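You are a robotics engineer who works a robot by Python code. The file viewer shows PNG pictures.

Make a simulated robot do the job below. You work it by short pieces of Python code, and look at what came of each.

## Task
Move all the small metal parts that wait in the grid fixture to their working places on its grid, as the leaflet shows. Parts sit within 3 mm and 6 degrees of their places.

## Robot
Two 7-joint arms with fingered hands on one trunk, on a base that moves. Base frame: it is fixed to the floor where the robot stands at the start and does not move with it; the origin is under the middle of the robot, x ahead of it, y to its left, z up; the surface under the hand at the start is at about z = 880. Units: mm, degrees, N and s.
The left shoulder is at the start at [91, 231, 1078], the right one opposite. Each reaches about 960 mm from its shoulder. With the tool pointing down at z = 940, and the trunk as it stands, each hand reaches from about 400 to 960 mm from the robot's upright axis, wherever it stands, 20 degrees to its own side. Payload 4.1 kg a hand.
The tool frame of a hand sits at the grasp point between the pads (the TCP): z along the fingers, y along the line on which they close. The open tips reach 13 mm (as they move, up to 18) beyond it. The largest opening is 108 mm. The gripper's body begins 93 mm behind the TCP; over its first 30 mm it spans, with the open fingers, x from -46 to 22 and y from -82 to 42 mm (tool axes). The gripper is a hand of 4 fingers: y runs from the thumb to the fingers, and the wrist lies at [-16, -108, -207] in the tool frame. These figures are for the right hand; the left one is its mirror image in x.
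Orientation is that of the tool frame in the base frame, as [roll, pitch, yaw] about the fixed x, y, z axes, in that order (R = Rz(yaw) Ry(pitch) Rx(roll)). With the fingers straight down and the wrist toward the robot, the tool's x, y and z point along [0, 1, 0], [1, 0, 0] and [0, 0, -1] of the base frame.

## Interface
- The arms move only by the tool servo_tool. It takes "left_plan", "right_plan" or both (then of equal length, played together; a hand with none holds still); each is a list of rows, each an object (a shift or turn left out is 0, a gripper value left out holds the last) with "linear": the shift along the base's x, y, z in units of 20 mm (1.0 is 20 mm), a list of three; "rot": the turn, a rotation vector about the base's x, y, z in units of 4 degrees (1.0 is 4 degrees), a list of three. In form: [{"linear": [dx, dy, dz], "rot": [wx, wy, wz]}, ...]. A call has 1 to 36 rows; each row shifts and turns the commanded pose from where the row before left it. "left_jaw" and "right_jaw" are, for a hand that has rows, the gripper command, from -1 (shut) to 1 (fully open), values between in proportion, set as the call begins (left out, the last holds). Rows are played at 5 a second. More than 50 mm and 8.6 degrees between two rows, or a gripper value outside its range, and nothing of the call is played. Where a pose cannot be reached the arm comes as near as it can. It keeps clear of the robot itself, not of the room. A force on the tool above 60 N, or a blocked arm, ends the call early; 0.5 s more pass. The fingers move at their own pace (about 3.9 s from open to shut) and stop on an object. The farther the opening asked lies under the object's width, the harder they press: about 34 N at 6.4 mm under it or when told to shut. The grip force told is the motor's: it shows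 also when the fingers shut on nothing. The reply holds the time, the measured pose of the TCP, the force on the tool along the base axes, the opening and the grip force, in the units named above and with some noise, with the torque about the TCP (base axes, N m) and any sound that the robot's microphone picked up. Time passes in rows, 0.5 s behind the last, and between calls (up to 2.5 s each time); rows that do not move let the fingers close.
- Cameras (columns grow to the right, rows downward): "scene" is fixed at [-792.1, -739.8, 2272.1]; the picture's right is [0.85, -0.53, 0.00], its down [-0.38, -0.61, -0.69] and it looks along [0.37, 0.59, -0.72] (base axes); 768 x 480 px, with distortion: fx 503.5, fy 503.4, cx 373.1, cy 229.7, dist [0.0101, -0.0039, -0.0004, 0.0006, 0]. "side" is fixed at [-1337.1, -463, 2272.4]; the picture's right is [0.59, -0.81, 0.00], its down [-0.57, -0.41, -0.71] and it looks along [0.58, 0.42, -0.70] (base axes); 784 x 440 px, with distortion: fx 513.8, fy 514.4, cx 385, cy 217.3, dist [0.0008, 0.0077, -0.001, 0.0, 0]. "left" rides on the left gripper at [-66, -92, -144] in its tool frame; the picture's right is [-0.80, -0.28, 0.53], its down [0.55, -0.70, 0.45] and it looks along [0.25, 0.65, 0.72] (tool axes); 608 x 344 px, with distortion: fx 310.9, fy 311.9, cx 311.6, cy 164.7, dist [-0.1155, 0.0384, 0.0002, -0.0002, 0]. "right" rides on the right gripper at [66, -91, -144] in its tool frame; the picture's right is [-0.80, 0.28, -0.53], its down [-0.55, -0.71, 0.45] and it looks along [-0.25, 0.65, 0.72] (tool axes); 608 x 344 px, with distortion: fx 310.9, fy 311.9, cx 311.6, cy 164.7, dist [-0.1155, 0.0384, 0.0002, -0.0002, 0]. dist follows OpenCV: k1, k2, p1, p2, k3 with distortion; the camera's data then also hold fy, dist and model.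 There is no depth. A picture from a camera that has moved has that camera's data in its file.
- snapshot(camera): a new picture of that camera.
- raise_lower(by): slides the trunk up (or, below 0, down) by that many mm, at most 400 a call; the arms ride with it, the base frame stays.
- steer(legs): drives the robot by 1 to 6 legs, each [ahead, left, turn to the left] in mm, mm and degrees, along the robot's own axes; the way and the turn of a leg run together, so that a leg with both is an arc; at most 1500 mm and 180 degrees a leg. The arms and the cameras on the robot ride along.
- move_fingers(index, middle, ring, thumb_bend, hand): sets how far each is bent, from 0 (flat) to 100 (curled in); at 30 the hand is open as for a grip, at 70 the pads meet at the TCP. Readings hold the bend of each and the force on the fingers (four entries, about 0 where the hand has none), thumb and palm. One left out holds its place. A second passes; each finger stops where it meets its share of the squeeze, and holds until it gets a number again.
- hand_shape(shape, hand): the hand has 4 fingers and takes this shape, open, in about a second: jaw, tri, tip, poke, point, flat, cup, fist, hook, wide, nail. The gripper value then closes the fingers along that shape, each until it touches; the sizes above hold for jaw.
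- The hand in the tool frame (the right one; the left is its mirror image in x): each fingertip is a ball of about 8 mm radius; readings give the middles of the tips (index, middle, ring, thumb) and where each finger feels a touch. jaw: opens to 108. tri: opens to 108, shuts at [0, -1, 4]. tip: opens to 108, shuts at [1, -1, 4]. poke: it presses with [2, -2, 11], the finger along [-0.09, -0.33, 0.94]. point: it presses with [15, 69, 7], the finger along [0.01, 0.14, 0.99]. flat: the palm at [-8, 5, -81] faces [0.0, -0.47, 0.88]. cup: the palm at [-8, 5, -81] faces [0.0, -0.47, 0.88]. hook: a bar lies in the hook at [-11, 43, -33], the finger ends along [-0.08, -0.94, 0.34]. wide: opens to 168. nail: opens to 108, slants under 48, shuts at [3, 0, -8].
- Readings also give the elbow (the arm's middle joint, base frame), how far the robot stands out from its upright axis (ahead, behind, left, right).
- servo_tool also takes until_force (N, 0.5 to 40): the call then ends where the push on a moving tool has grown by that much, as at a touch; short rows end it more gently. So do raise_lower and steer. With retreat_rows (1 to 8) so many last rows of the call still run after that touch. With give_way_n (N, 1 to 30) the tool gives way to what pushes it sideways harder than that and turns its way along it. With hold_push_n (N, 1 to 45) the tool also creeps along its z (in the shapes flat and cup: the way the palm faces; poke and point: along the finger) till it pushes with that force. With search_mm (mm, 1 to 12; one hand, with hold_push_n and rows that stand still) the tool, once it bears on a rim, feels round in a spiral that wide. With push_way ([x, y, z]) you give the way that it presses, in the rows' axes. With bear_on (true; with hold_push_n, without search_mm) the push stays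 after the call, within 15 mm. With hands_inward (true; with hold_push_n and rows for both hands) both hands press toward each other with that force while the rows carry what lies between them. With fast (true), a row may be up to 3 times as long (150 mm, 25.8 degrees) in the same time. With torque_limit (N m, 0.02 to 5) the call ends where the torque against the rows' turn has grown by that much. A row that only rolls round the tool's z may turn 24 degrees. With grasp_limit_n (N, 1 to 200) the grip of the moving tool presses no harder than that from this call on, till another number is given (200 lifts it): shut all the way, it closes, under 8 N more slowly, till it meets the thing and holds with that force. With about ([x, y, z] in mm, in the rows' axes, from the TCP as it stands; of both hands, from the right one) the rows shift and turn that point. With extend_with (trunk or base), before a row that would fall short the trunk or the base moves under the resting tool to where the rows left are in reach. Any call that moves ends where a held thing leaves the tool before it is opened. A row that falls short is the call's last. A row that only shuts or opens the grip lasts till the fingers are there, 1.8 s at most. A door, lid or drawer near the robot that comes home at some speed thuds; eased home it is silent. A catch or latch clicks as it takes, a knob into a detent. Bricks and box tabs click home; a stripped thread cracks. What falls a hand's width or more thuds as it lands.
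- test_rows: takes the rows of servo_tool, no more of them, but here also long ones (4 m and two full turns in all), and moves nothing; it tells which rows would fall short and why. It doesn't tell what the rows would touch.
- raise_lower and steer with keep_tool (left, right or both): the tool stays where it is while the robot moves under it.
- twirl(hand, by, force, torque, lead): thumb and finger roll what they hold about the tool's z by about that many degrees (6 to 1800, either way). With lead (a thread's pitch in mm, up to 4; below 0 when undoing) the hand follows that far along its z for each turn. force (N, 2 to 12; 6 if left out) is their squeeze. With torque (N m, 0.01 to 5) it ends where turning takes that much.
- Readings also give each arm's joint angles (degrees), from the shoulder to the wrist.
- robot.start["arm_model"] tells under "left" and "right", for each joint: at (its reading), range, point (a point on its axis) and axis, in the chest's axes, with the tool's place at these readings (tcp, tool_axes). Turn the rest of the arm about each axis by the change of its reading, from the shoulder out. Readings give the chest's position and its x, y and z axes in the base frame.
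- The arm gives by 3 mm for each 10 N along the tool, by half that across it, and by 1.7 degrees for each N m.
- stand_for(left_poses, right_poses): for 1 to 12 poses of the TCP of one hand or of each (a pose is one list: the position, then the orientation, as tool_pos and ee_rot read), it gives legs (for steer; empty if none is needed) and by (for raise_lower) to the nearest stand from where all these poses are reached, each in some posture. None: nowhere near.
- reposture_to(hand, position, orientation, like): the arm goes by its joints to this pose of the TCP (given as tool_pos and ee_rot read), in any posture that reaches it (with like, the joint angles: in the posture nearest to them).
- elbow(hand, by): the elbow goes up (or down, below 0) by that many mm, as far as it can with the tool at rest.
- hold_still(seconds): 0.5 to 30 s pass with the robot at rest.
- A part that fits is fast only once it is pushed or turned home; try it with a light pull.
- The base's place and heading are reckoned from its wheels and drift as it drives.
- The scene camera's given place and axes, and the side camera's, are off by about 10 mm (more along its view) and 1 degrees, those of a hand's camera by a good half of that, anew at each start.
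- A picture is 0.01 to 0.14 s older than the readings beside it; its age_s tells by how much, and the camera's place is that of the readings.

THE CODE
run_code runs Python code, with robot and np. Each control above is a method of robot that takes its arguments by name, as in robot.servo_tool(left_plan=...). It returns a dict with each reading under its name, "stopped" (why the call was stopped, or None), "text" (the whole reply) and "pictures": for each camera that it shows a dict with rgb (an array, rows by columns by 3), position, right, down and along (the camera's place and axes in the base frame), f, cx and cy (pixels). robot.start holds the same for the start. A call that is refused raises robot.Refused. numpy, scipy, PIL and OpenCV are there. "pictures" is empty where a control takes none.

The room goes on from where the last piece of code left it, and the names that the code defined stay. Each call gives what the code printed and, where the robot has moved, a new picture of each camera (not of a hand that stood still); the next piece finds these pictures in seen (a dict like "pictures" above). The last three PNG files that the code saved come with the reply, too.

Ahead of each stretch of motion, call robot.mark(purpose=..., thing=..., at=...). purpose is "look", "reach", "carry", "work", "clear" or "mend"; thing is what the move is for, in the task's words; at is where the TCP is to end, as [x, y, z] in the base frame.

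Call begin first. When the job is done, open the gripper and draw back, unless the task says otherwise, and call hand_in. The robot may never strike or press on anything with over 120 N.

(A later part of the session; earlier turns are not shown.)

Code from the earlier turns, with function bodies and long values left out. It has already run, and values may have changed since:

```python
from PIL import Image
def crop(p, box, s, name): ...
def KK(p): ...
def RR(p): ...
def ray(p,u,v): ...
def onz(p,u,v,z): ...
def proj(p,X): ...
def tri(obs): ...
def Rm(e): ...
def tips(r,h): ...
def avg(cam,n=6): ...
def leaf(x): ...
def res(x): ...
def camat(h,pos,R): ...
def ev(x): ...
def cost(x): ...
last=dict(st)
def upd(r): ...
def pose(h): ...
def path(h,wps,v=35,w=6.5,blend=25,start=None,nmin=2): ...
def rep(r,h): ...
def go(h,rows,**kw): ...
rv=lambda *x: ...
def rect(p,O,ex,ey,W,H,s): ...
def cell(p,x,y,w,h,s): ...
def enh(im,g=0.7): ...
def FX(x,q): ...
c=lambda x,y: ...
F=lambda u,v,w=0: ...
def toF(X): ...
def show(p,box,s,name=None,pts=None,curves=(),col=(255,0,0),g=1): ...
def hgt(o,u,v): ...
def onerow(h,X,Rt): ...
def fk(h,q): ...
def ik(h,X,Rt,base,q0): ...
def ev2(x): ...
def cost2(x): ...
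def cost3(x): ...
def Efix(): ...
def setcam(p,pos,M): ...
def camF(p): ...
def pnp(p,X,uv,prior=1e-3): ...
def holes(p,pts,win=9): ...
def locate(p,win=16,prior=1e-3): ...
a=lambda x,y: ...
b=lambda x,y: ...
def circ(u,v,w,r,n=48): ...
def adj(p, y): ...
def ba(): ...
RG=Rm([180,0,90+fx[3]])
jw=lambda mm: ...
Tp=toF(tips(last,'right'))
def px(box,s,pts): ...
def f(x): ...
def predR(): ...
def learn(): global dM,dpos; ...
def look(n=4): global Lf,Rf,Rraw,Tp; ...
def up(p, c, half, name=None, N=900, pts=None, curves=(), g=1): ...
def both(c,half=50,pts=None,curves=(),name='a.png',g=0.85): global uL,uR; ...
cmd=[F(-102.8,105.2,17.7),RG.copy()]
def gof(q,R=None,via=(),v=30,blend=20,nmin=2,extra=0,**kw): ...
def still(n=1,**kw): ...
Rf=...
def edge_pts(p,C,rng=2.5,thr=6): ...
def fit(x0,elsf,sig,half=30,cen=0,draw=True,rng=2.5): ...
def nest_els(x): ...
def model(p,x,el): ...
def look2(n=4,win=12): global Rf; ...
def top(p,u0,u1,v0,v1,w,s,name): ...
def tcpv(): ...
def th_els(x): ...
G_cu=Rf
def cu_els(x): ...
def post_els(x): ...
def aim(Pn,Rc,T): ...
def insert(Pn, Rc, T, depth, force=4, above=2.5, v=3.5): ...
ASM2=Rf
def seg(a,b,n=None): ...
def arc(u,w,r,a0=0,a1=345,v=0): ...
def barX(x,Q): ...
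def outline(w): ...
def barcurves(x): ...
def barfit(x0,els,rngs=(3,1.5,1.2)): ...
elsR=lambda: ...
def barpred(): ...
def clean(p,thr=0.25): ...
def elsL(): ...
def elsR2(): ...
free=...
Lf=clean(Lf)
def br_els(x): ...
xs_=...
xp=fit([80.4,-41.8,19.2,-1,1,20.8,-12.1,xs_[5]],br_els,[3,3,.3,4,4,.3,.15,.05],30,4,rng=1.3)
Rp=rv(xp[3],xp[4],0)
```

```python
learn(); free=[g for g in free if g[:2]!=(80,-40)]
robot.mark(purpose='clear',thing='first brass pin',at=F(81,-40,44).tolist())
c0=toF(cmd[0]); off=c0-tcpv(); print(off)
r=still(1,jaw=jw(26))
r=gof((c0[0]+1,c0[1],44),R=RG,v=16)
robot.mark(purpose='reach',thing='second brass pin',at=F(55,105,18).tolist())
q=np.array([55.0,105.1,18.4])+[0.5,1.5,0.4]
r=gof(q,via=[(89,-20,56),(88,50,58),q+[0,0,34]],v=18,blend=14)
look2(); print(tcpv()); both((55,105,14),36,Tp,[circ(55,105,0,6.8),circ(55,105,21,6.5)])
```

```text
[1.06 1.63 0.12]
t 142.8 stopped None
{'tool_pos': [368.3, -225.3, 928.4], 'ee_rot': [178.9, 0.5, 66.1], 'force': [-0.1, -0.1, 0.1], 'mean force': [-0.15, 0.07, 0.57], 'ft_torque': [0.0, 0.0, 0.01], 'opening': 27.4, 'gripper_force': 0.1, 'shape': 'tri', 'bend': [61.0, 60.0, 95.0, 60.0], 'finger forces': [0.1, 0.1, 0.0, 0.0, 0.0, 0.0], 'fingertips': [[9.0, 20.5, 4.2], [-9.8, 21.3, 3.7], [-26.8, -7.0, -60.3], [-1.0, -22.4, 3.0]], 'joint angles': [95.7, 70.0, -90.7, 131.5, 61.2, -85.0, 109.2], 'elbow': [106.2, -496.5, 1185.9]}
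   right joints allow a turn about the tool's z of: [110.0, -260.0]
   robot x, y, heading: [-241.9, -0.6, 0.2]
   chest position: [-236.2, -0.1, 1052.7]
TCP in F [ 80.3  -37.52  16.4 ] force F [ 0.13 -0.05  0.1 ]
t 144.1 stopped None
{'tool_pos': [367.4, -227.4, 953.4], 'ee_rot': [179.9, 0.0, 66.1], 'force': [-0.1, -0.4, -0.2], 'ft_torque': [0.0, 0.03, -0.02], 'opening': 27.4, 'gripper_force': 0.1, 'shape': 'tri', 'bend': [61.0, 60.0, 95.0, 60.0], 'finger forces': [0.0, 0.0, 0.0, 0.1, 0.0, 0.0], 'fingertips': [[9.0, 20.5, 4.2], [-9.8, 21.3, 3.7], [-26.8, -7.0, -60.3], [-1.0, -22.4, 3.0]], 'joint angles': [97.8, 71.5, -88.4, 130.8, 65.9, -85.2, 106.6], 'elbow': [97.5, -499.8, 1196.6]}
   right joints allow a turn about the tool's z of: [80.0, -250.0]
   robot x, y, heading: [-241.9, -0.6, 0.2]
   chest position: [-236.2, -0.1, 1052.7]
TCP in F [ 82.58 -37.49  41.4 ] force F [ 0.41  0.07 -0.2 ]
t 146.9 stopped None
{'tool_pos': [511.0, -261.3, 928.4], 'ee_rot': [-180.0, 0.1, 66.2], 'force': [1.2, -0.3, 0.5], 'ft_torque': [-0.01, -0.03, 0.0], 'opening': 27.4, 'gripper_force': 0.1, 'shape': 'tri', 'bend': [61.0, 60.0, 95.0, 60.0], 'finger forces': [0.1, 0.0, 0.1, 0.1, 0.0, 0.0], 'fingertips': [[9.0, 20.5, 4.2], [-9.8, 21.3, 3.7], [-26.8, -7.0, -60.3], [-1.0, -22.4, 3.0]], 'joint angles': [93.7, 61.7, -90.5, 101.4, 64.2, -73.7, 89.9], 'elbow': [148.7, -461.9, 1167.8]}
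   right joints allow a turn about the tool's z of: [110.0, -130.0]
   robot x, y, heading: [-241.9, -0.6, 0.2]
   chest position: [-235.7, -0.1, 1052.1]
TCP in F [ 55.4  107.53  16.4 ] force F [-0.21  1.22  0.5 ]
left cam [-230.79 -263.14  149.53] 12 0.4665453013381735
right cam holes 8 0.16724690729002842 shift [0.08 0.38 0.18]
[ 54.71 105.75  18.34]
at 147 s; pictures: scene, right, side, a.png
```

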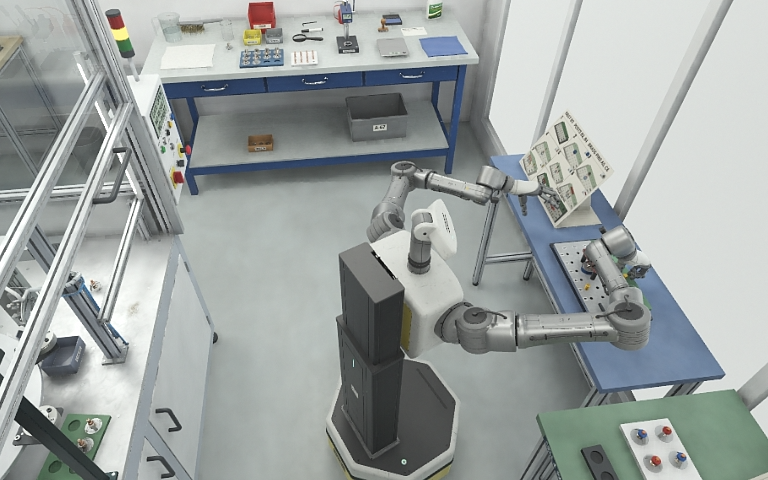

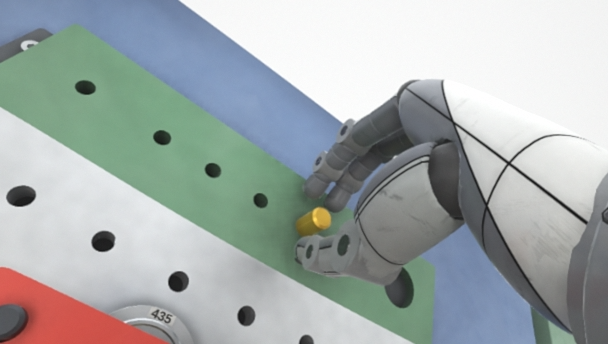

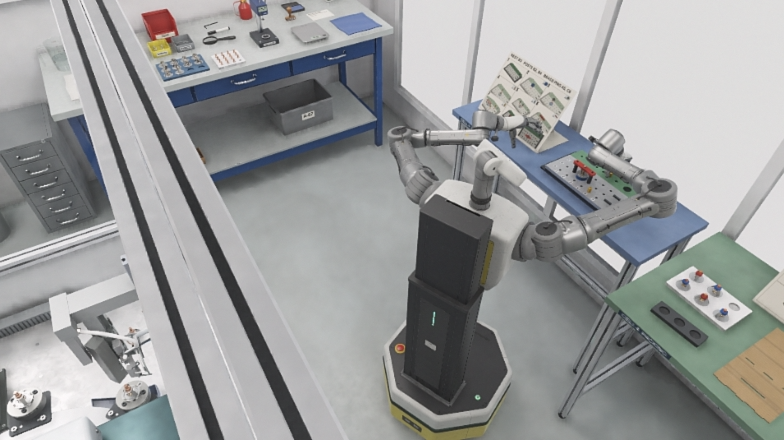

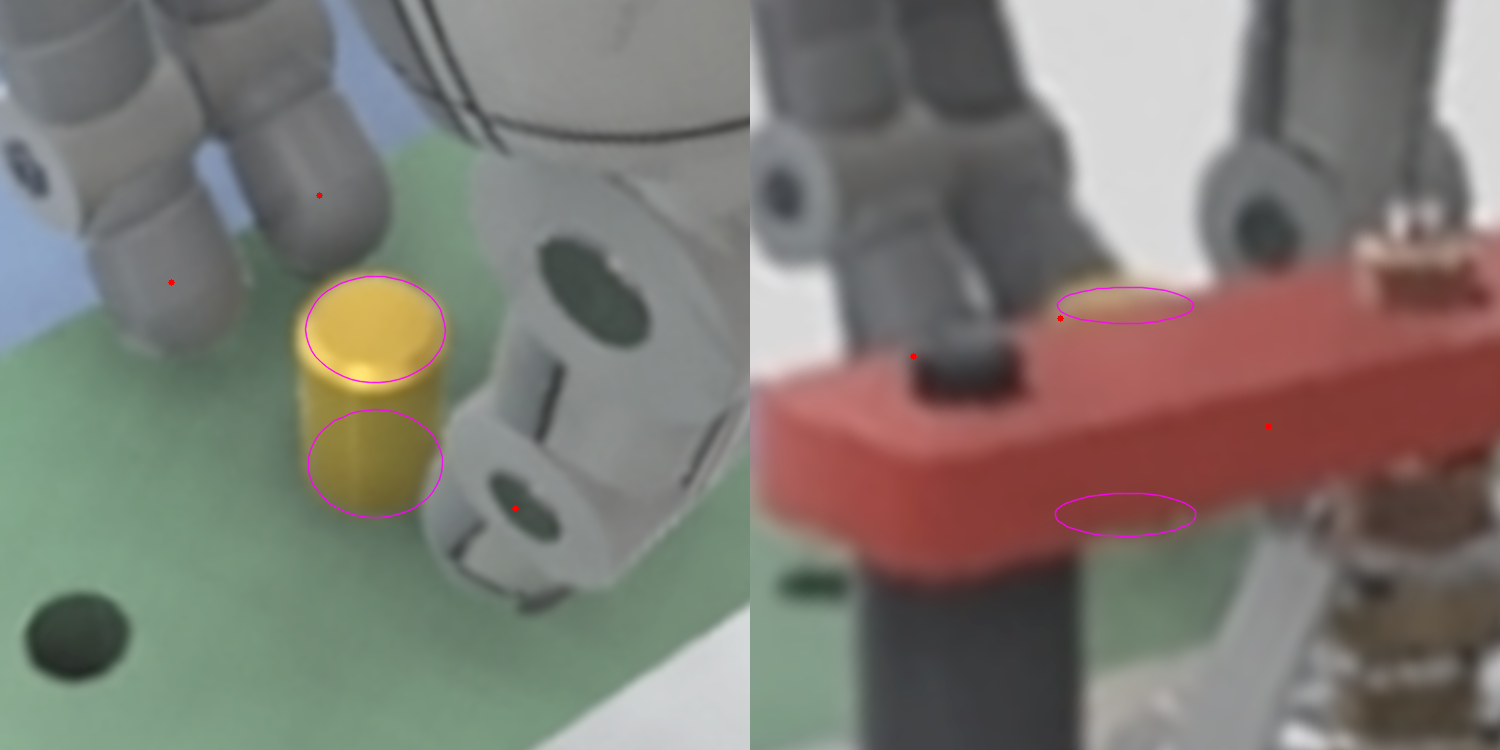

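```python
learn()
r=gof(toF(cmd[0])+[0.1,-0.6,0],extra=6,jaw=-1,grasp_limit_n=10)
look2(2); zg=tcpv()[2]; print(tcpv())
ff=last['right_finger forces']
if min(ff[0],ff[1],ff[4])>1:
    robot.mark(purpose='carry',thing='second brass pin',at=F(120,40,18).tolist())
    c0=toF(cmd[0])
    r=gof((120.8,41.3,38),via=[(c0[0],c0[1],48),(114,48,47)],v=15,blend=14)
    free+= [(55.,105.,0.)]
    look2(8); print(tcpv()); both((120,40,20),36,None,[circ(120,40,0,4.9),circ(120,40,tcpv()[2]-zg,6.8),circ(120,40,21+tcpv()[2]-zg,6.5)])
    learn(); Lf=clean(Lf)
    def br_els(x):
        return [(Lf,('s',x[7],1.5,5,-1)),(Lf,('s',x[7],1.5,4,1)),(Lf,('s',4.6,-9,-3,-1)),(Lf,('s',4.6,-9,-3,1)),(Lf,('c',4.1,x[6],-40,40)),
            (Rf,('s',x[7],1,8,-1)),(Rf,('c',x[7],0.3,-85,-52)),(Rf,('s',4.6,-11.5,-8,-1)),(Rf,('c',4.2,x[6]+.2,-70,50)),(Rf,('c',6.5,x[5],140,230))]
    t=tcpv(); xp=fit([t[0]-.2,t[1]-.2,t[2]-zg+.3,-1.5,.5,21.6,-12.2,6.7],br_els,[3,3,.3,4,4,.15,.15,.1],30,4,rng=1.5)
    Rp=rv(xp[3],xp[4],0); print('peg tip',xp[:3]+Rp@[0,0,xp[6]],'grip',xp[:3]+Rp@[0,0,14.5])
```

```text
t 150.2 stopped None
{'tool_pos': [509.4, -261.3, 929.4], 'ee_rot': [-180.0, 0.0, 66.2], 'force': [0.2, -0.1, -0.9], 'mean force': [-0.17, 0.22, -0.01], 'ft_torque': [0.02, 0.05, 0.04], 'opening': 7.1, 'gripper_force': 6.7, 'shape': 'tri', 'bend': [69.0, 70.0, 100.0, 66.0], 'finger forces': [4.4, 2.9, 0.0, 0.0, 5.9, 0.0], 'fingertips': [[9.4, 10.1, 4.2], [-8.9, 9.8, 4.0], [-26.6, -4.6, -70.2], [-0.4, -12.5, 2.8]], 'touch': [[6.4, 5.1, 3.7], [-4.6, 4.8, 4.7], None, [0.5, -6.5, 3.4]], 'joint angles': [93.7, 61.8, -90.4, 101.6, 64.2, -73.7, 90.0], 'elbow': [148.7, -461.9, 1167.8]}
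   right joints allow a turn about the tool's z of: [110.0, -130.0]
   robot x, y, heading: [-241.9, -0.6, 0.2]
   chest position: [-235.8, -0.0, 1052.1]
TCP in F [ 56.04 106.07  17.4 ] force F [ 0.01  0.22 -0.9 ]
left cam [-230.84 -263.26  149.55] 12 0.4420626211874761
right cam holes 8 0.15685950425696257 shift [0.52 0.64 0.43]
[ 55.38 105.08  17.79]
t 152.9 stopped None
{'tool_pos': [423.5, -293.8, 950.1], 'ee_rot': [-180.0, 0.0, 66.2], 'force': [0.7, 0.0, 0.3], 'ft_torque': [-0.01, -0.01, 0.0], 'opening': 5.6, 'gripper_force': 7.0, 'shape': 'tri', 'bend': [68.0, 70.0, 100.0, 67.0], 'finger forces': [4.0, 2.2, 0.0, 0.0, 5.6, 0.0], 'fingertips': [[9.4, 10.1, 4.2], [-10.2, 9.5, 3.3], [-26.6, -4.6, -70.2], [-0.6, -12.3, 4.2]], 'touch': [[6.3, 6.2, 4.0], [-4.4, 5.6, 4.2], None, [0.0, -5.7, 2.5]], 'joint angles': [94.3, 74.7, -89.1, 119.7, 64.1, -77.4, 94.2], 'elbow': [82.1, -518.5, 1185.9]}
   right joints allow a turn about the tool's z of: [130.0, -230.0]
   robot x, y, heading: [-241.9, -0.6, 0.2]
   chest position: [-236.1, -0.3, 1052.8]
TCP in F [120.56  40.7   38.1 ] force F [-0.28  0.64  0.3 ]
left cam [-231.01 -262.93  149.63] 12 0.2544189474461344
right cam holes 10 0.11209621164313323 shift [-0.57 -0.13  0.49]
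[120.67  39.62  37.62]
fit [120.19  39.71  20.12  -1.44  -1.38  21.58 -12.23   6.72] +- [0.1  0.11 0.18 0.49 0.42 0.15 0.14 0.07] med 0.10218090642754699
peg tip [120.49  39.4    7.9 ] grip [119.84  40.07  34.61]
at 153 s; pictures: scene, right, side, a.png, b.png
```

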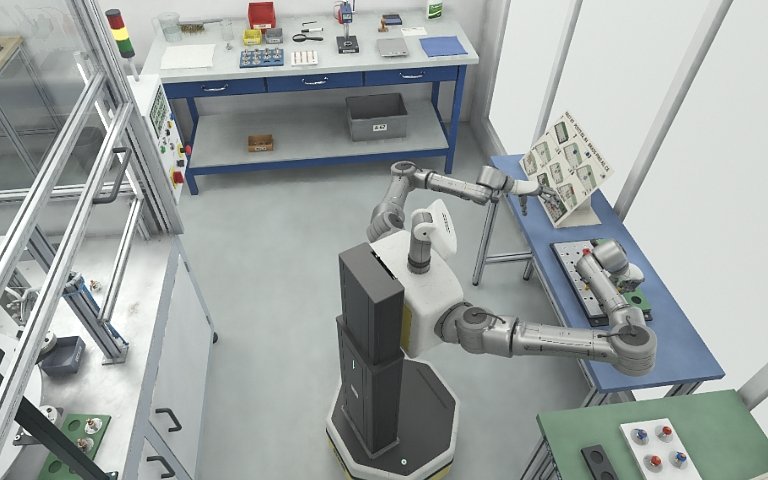

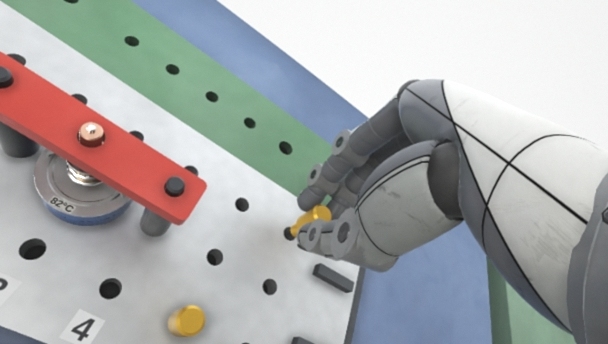

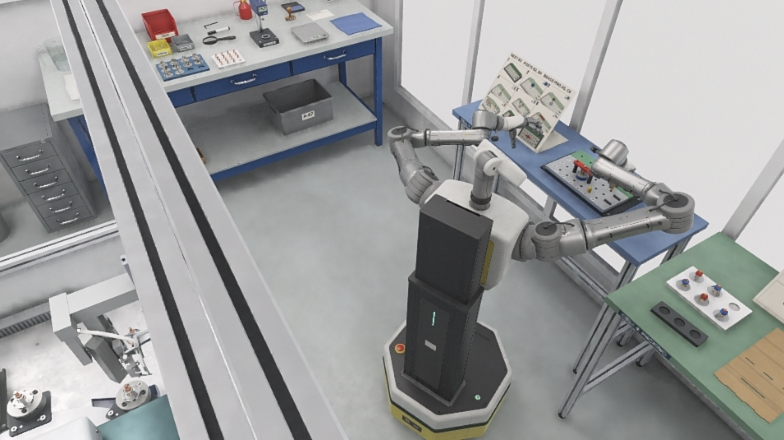

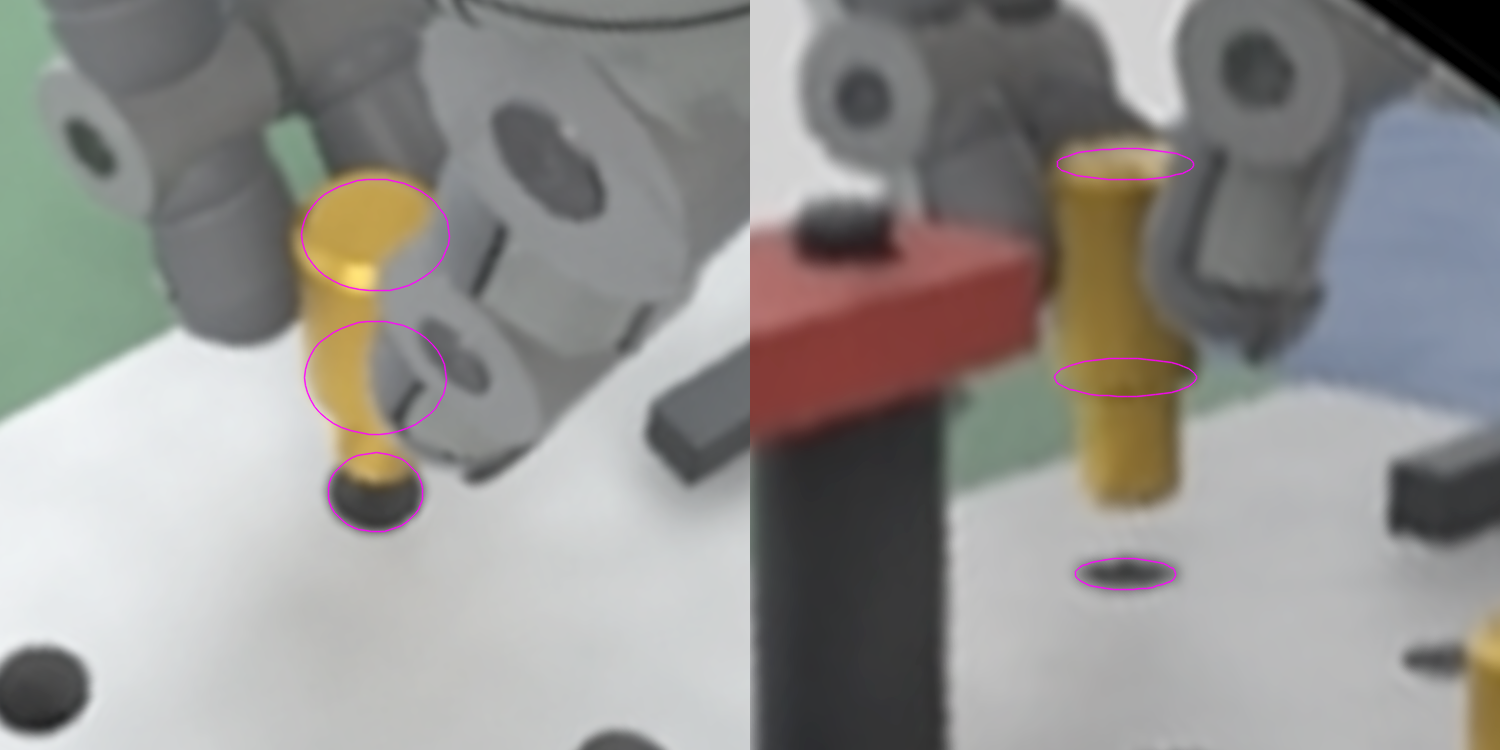

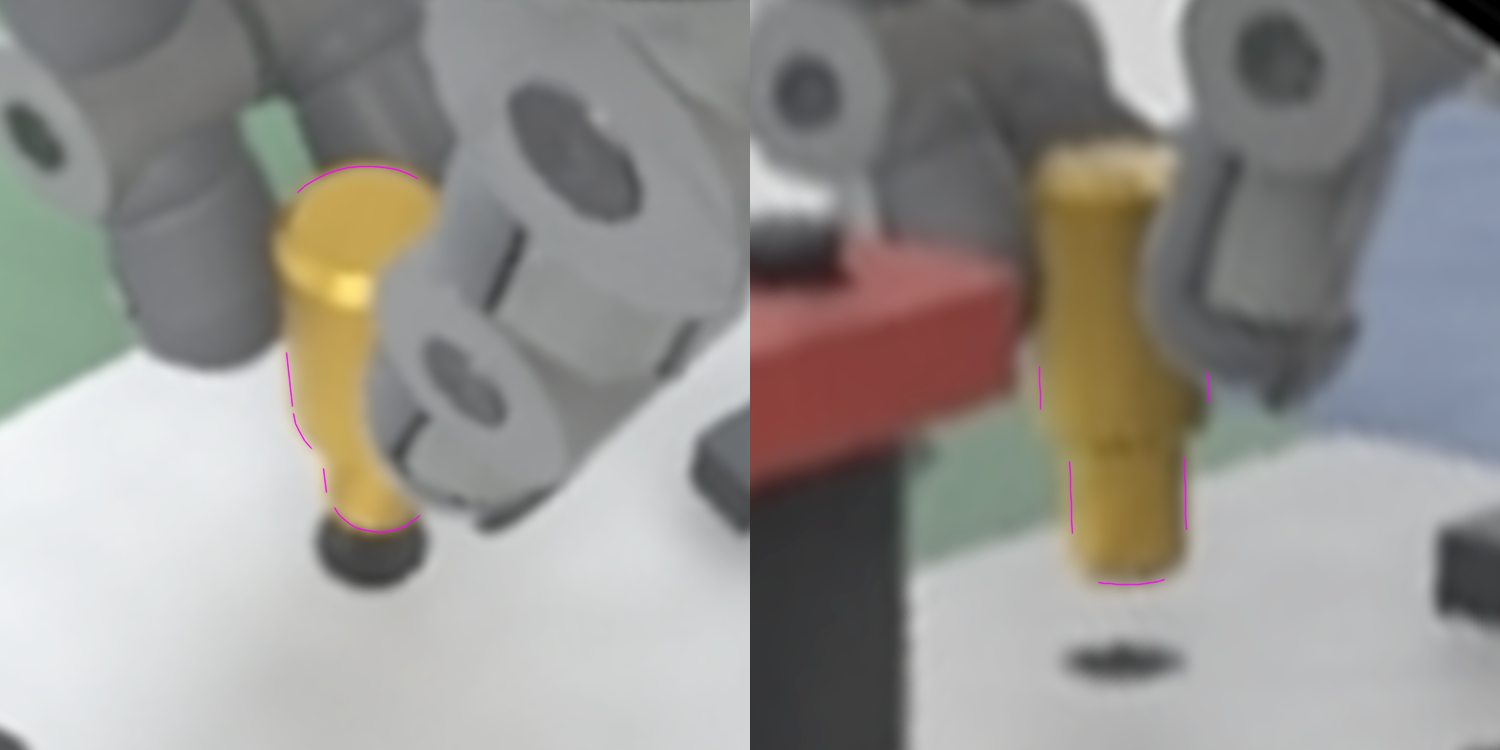

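```python
dep=insert(np.array([120.5,39.4,7.9]),rv(1.1,1.0,0),(120,40,0),12.3,v=3)
both((120,40,12),32,None,[circ(120,40,0,6.8),circ(120,40,21,6.5)])
```

```text
t 155.6 stopped stopped in row 9 (right hand): the force on the tool changed by as much as was asked; the commanded pose now lies on the row's line, as far along as the tool got
{'tool_pos': [424.8, -293.9, 928.4], 'ee_rot': [179.0, -0.6, 66.2], 'force': [-0.5, -1.2, 0.7], 'ft_torque': [-0.03, -0.01, 0.04], 'opening': 6.9, 'gripper_force': 10.0, 'shape': 'tri', 'bend': [70.0, 70.0, 100.0, 66.0], 'finger forces': [4.1, 3.9, 0.0, 0.0, 7.7, 0.0], 'fingertips': [[10.2, 9.3, 4.3], [-9.6, 8.2, 4.3], [-26.6, -4.6, -70.2], [-0.6, -12.3, 4.2]], 'touch': [[5.3, 6.2, 3.8], [-5.3, 5.1, 3.9], None, [-0.4, -5.7, 2.0]], 'joint angles': [91.7, 74.5, -89.6, 120.9, 60.0, -76.1, 96.8], 'elbow': [87.2, -521.6, 1171.6]}
   right joints allow a turn about the tool's z of: [130.0, -240.0]
   robot x, y, heading: [-241.9, -0.6, 0.2]
   chest position: [-237.7, -0.8, 1053.0]
   stopped in row 9 (right hand): the force on the tool changed by as much as was asked; the commanded pose now lies on the row's line, as far along as the tool got
TCP in F [120.12  41.93  16.4 ] force F [1.3  0.03 0.7 ]
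left cam [-231.54 -262.76  149.77] 11 0.32042527010470634
right cam holes 10 0.09845436739777166 shift [ 0.66 -0.24 -1.36]
tcp [119.8   39.31  17.37] went in by 12.340242795068818
at 156 s; pictures: scene, right, side, a.png
```

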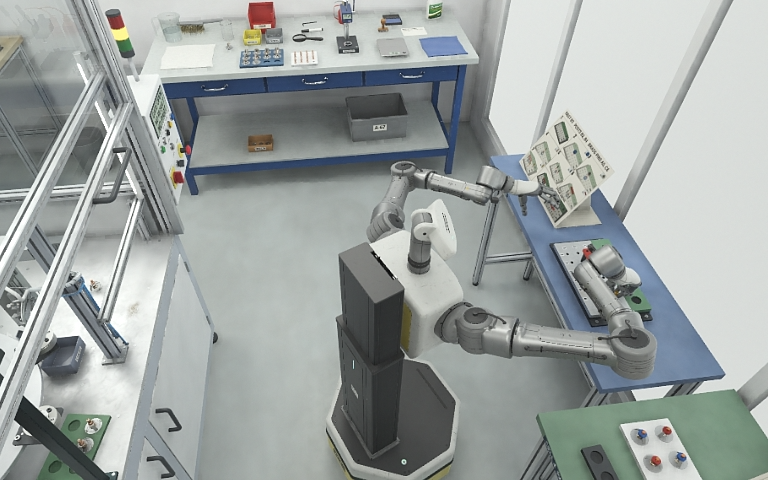

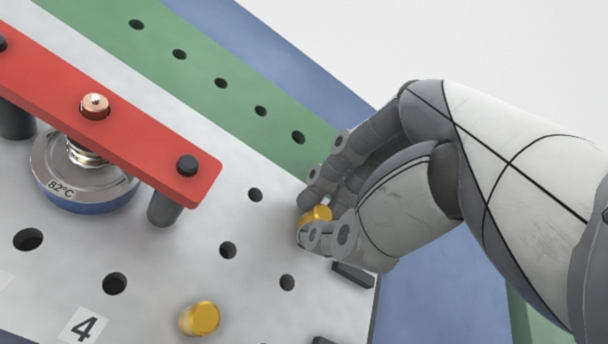

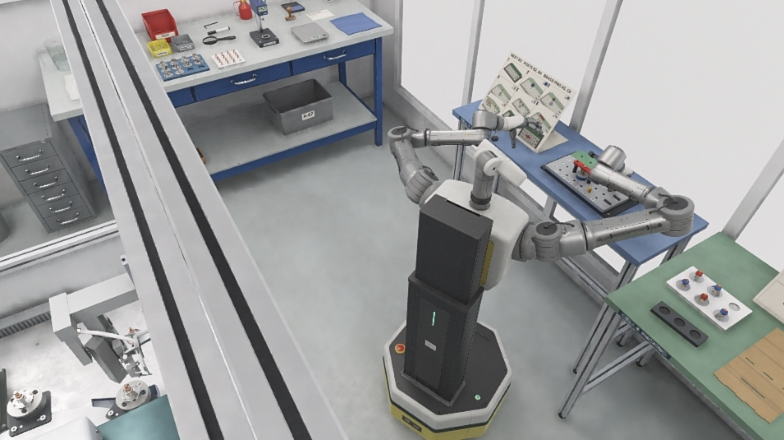

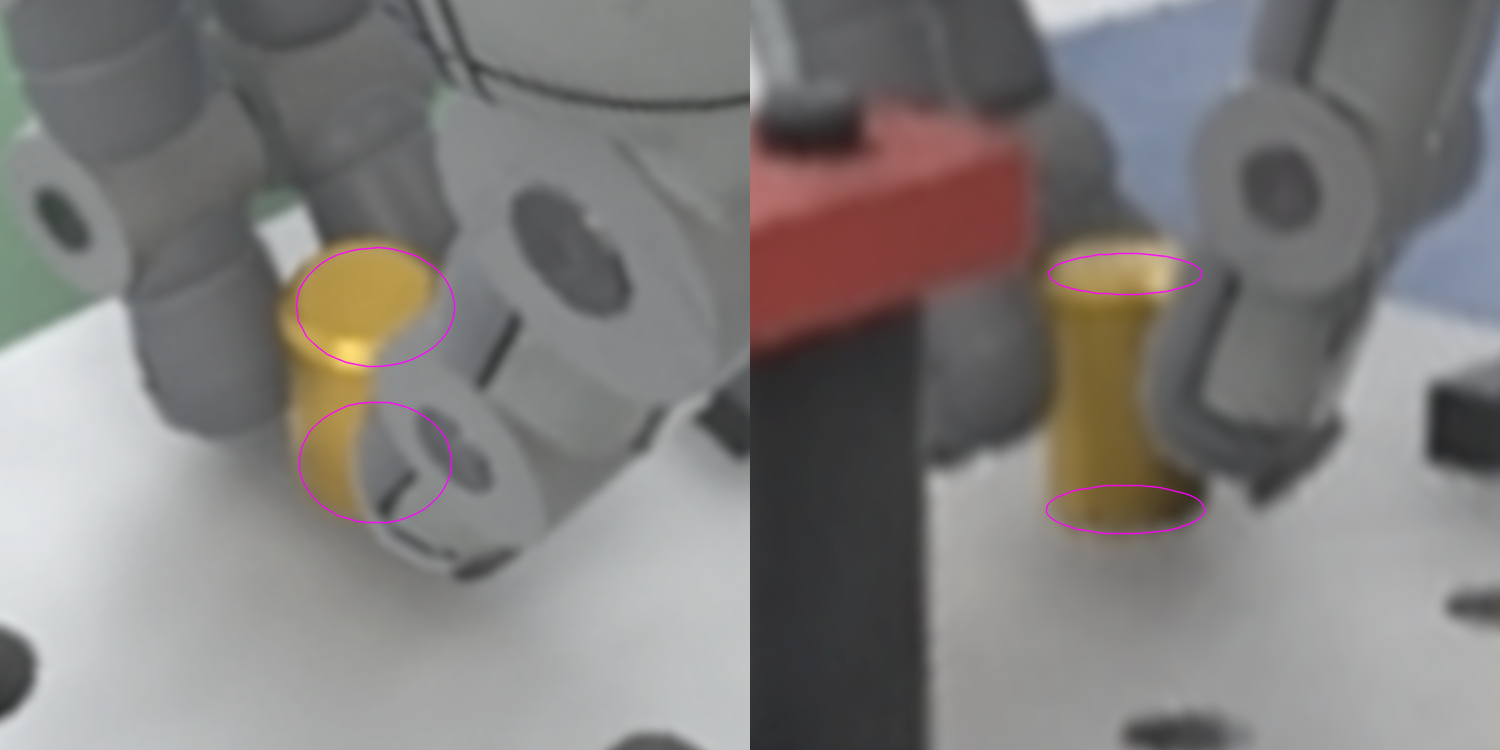

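```python
learn(); free=[g for g in free if g[:2]!=(120,40)]
robot.mark(purpose='clear',thing='second brass pin',at=F(180,-40,160).tolist())
c0=toF(cmd[0])
r=still(1,jaw=jw(28))
r=gof((180,-40,160),R=RG,via=[(c0[0],c0[1],80)],v=22,blend=30,jaw=1)
look2(10,win=16); Lf=clean(Lf)
cv=barcurves(np.array([0,0,54,0,0,0.]))+[circ(-40,0,0,7.5),circ(40,0,0,7.5),circ(0,0,0,23),circ(0,0,16.3,23.5),circ(80,-40,0,6.8),circ(80,-40,21.3,6.5),circ(120,40,0,6.8),circ(120,40,21.3,6.5)]
both((40,0,25),100,None,cv)
both((40,0,25),100,name='b.png')
Image.fromarray(np.hstack([top(p,-35,35,-35,35,16.5,10,None) for p in (ASM2,Rf)])).save('c.png')
```

```text
t 157.1 stopped None
{'tool_pos': [425.0, -293.7, 928.3], 'ee_rot': [178.9, -0.9, 66.2], 'force': [0.4, 0.3, -0.1], 'mean force': [-0.09, -0.3, 0.11], 'ft_torque': [0.01, 0.01, 0.0], 'opening': 29.4, 'gripper_force': 0.1, 'shape': 'tri', 'bend': [60.0, 60.0, 96.0, 60.0], 'finger forces': [0.0, 0.0, 0.1, 0.0, 0.0, 0.0], 'fingertips': [[8.8, 22.4, 4.0], [-9.8, 21.9, 3.9], [-26.6, -6.8, -61.2], [-1.0, -21.9, 3.2]], 'joint angles': [91.6, 74.5, -89.6, 120.9, 60.0, -76.0, 96.8], 'elbow': [87.2, -521.6, 1171.6]}
   right joints allow a turn about the tool's z of: [130.0, -240.0]
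   robot x, y, heading: [-241.9, -0.6, 0.2]
   chest position: [-237.5, -0.7, 1053.0]
TCP in F [119.86  42.03  16.3 ] force F [-0.44  0.24 -0.1 ]
t 159.6 stopped None
{'tool_pos': [325.9, -314.7, 1070.3], 'ee_rot': [-179.8, -0.1, 66.2], 'force': [-0.4, -0.4, 0.1], 'ft_torque': [-0.01, -0.03, -0.05], 'opening': 105.4, 'gripper_force': 0.0, 'shape': 'tri', 'bend': [30.0, 30.0, 95.0, 31.0], 'finger forces': [0.1, 0.1, 0.0, 0.1, 0.1, 0.0], 'fingertips': [[8.9, 59.9, 3.9], [-9.8, 62.0, 4.9], [-26.1, -7.4, -59.8], [-7.3, -61.5, 2.1]], 'joint angles': [106.1, 87.4, -80.5, 130.6, 81.2, -88.3, 89.2], 'elbow': [0.0, -550.9, 1229.7]}
   right joints allow a turn about the tool's z of: [120.0, -230.0]
   robot x, y, heading: [-241.9, -0.6, 0.2]
   chest position: [-237.8, -2.9, 1053.1]
TCP in F [179.21 -40.06 158.3 ] force F [ 0.53 -0.2   0.1 ]
left cam [-231.4 -262.5  149.7] 11 0.5762688380708717
right cam holes 14 0.09135415509537369 shift [-1.3   0.97  1.49]
at 160 s; pictures: scene, right, side, a.png, b.png, c.png
```

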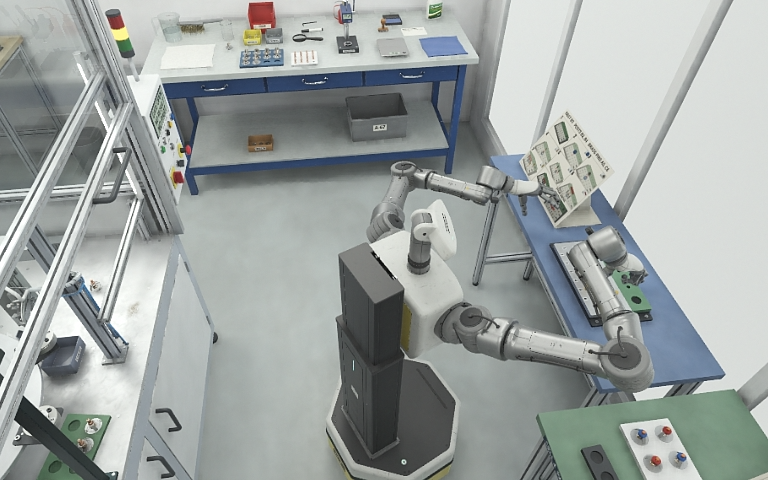

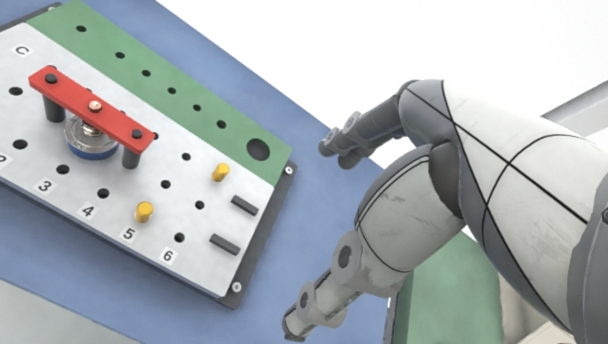

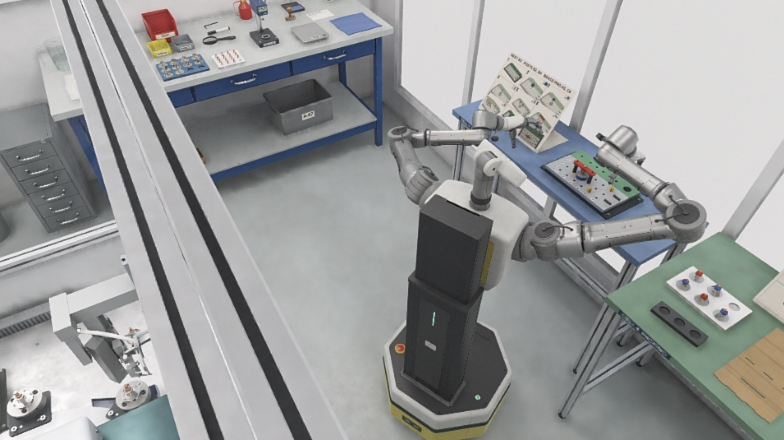

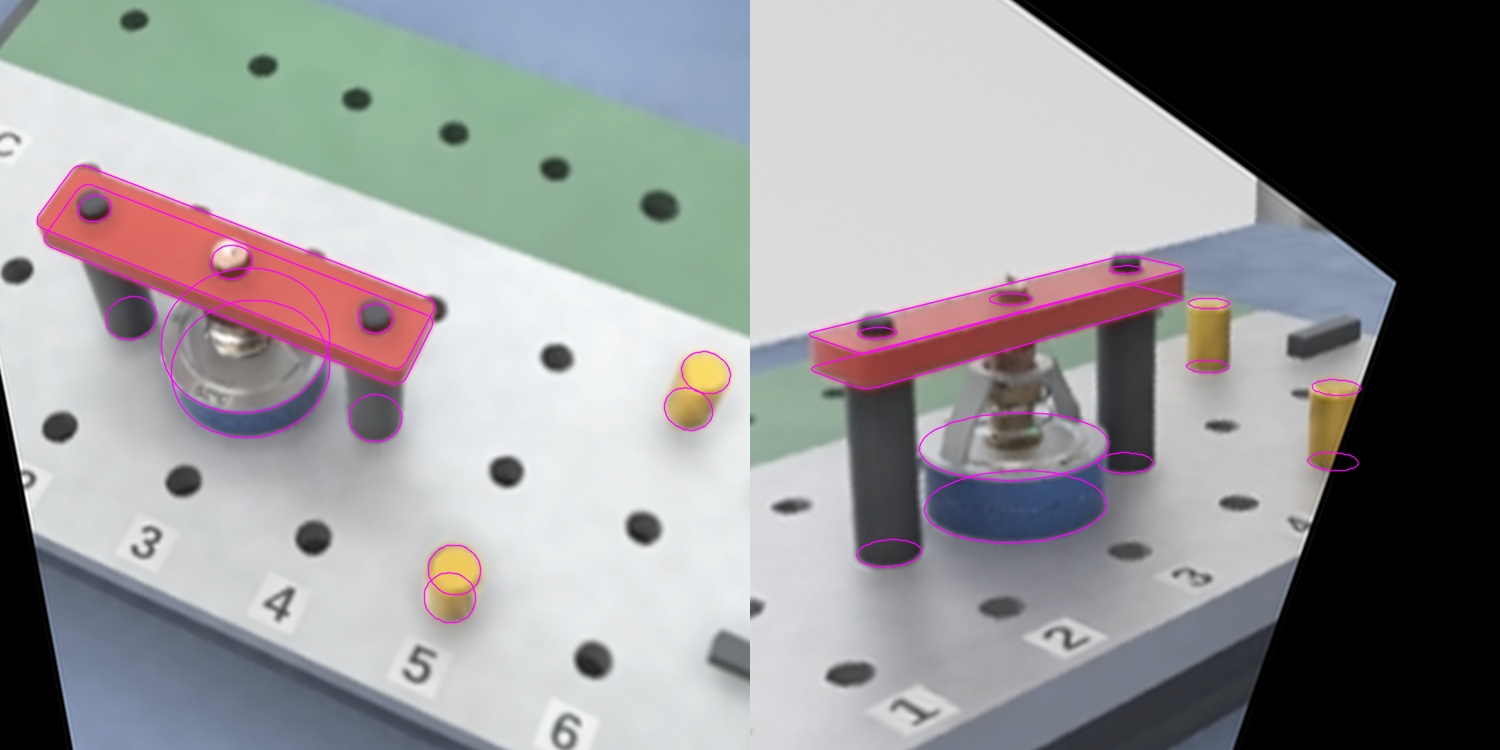

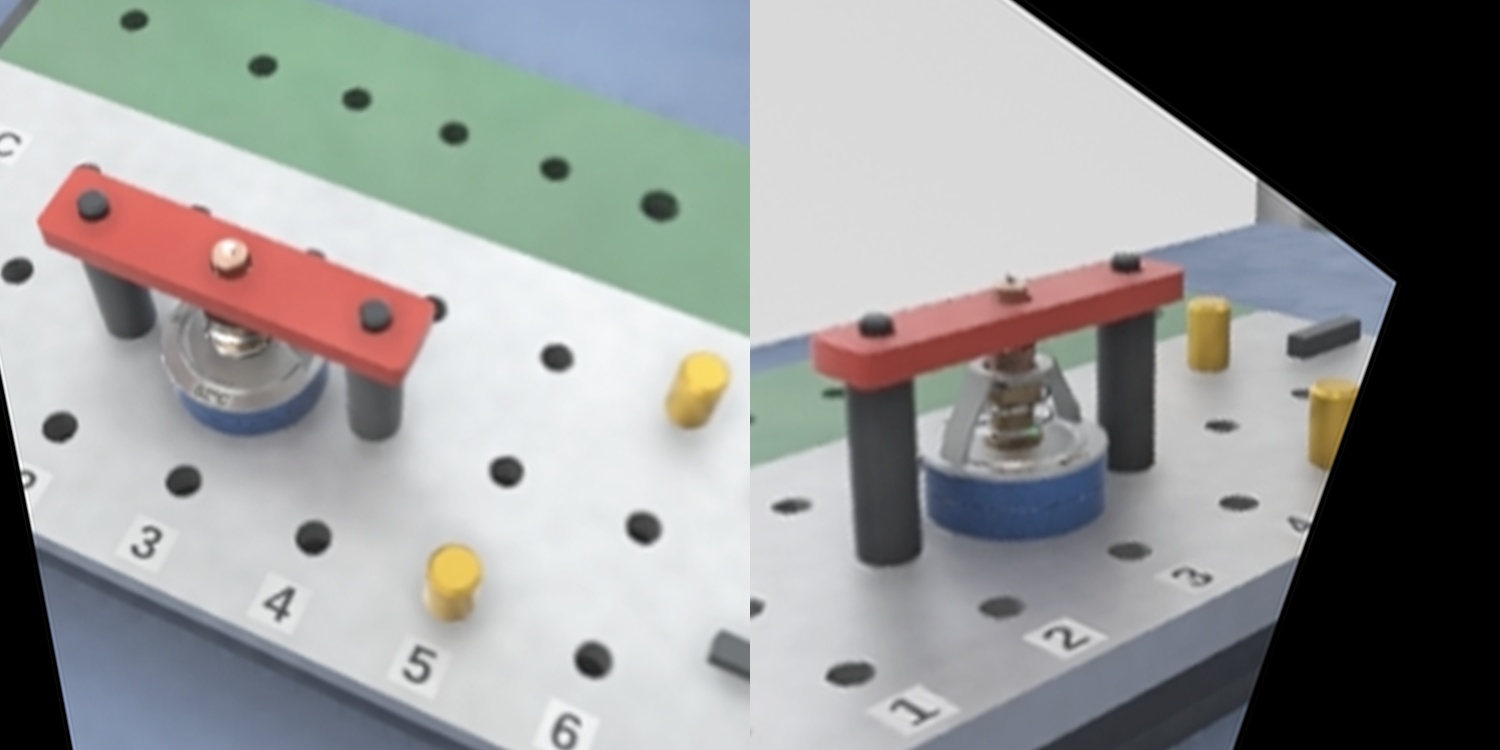

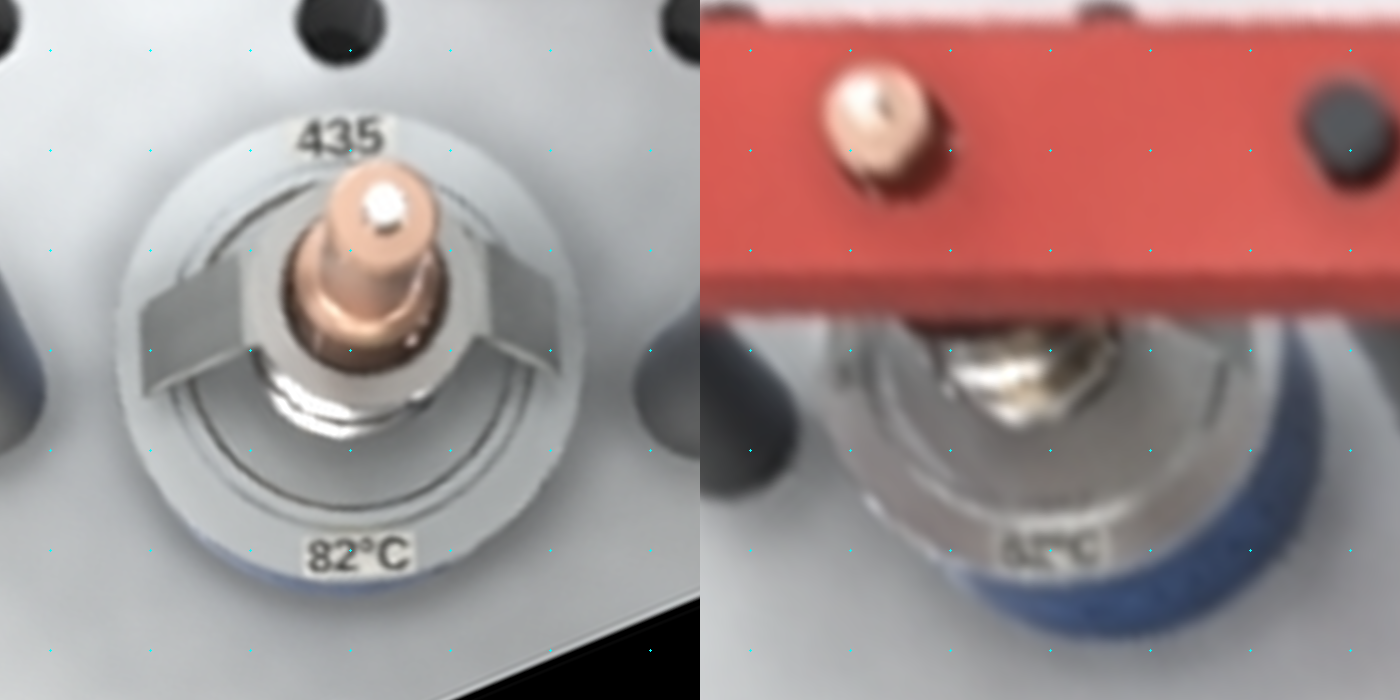

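Request:
hand_in()

```text
Handed in.
```

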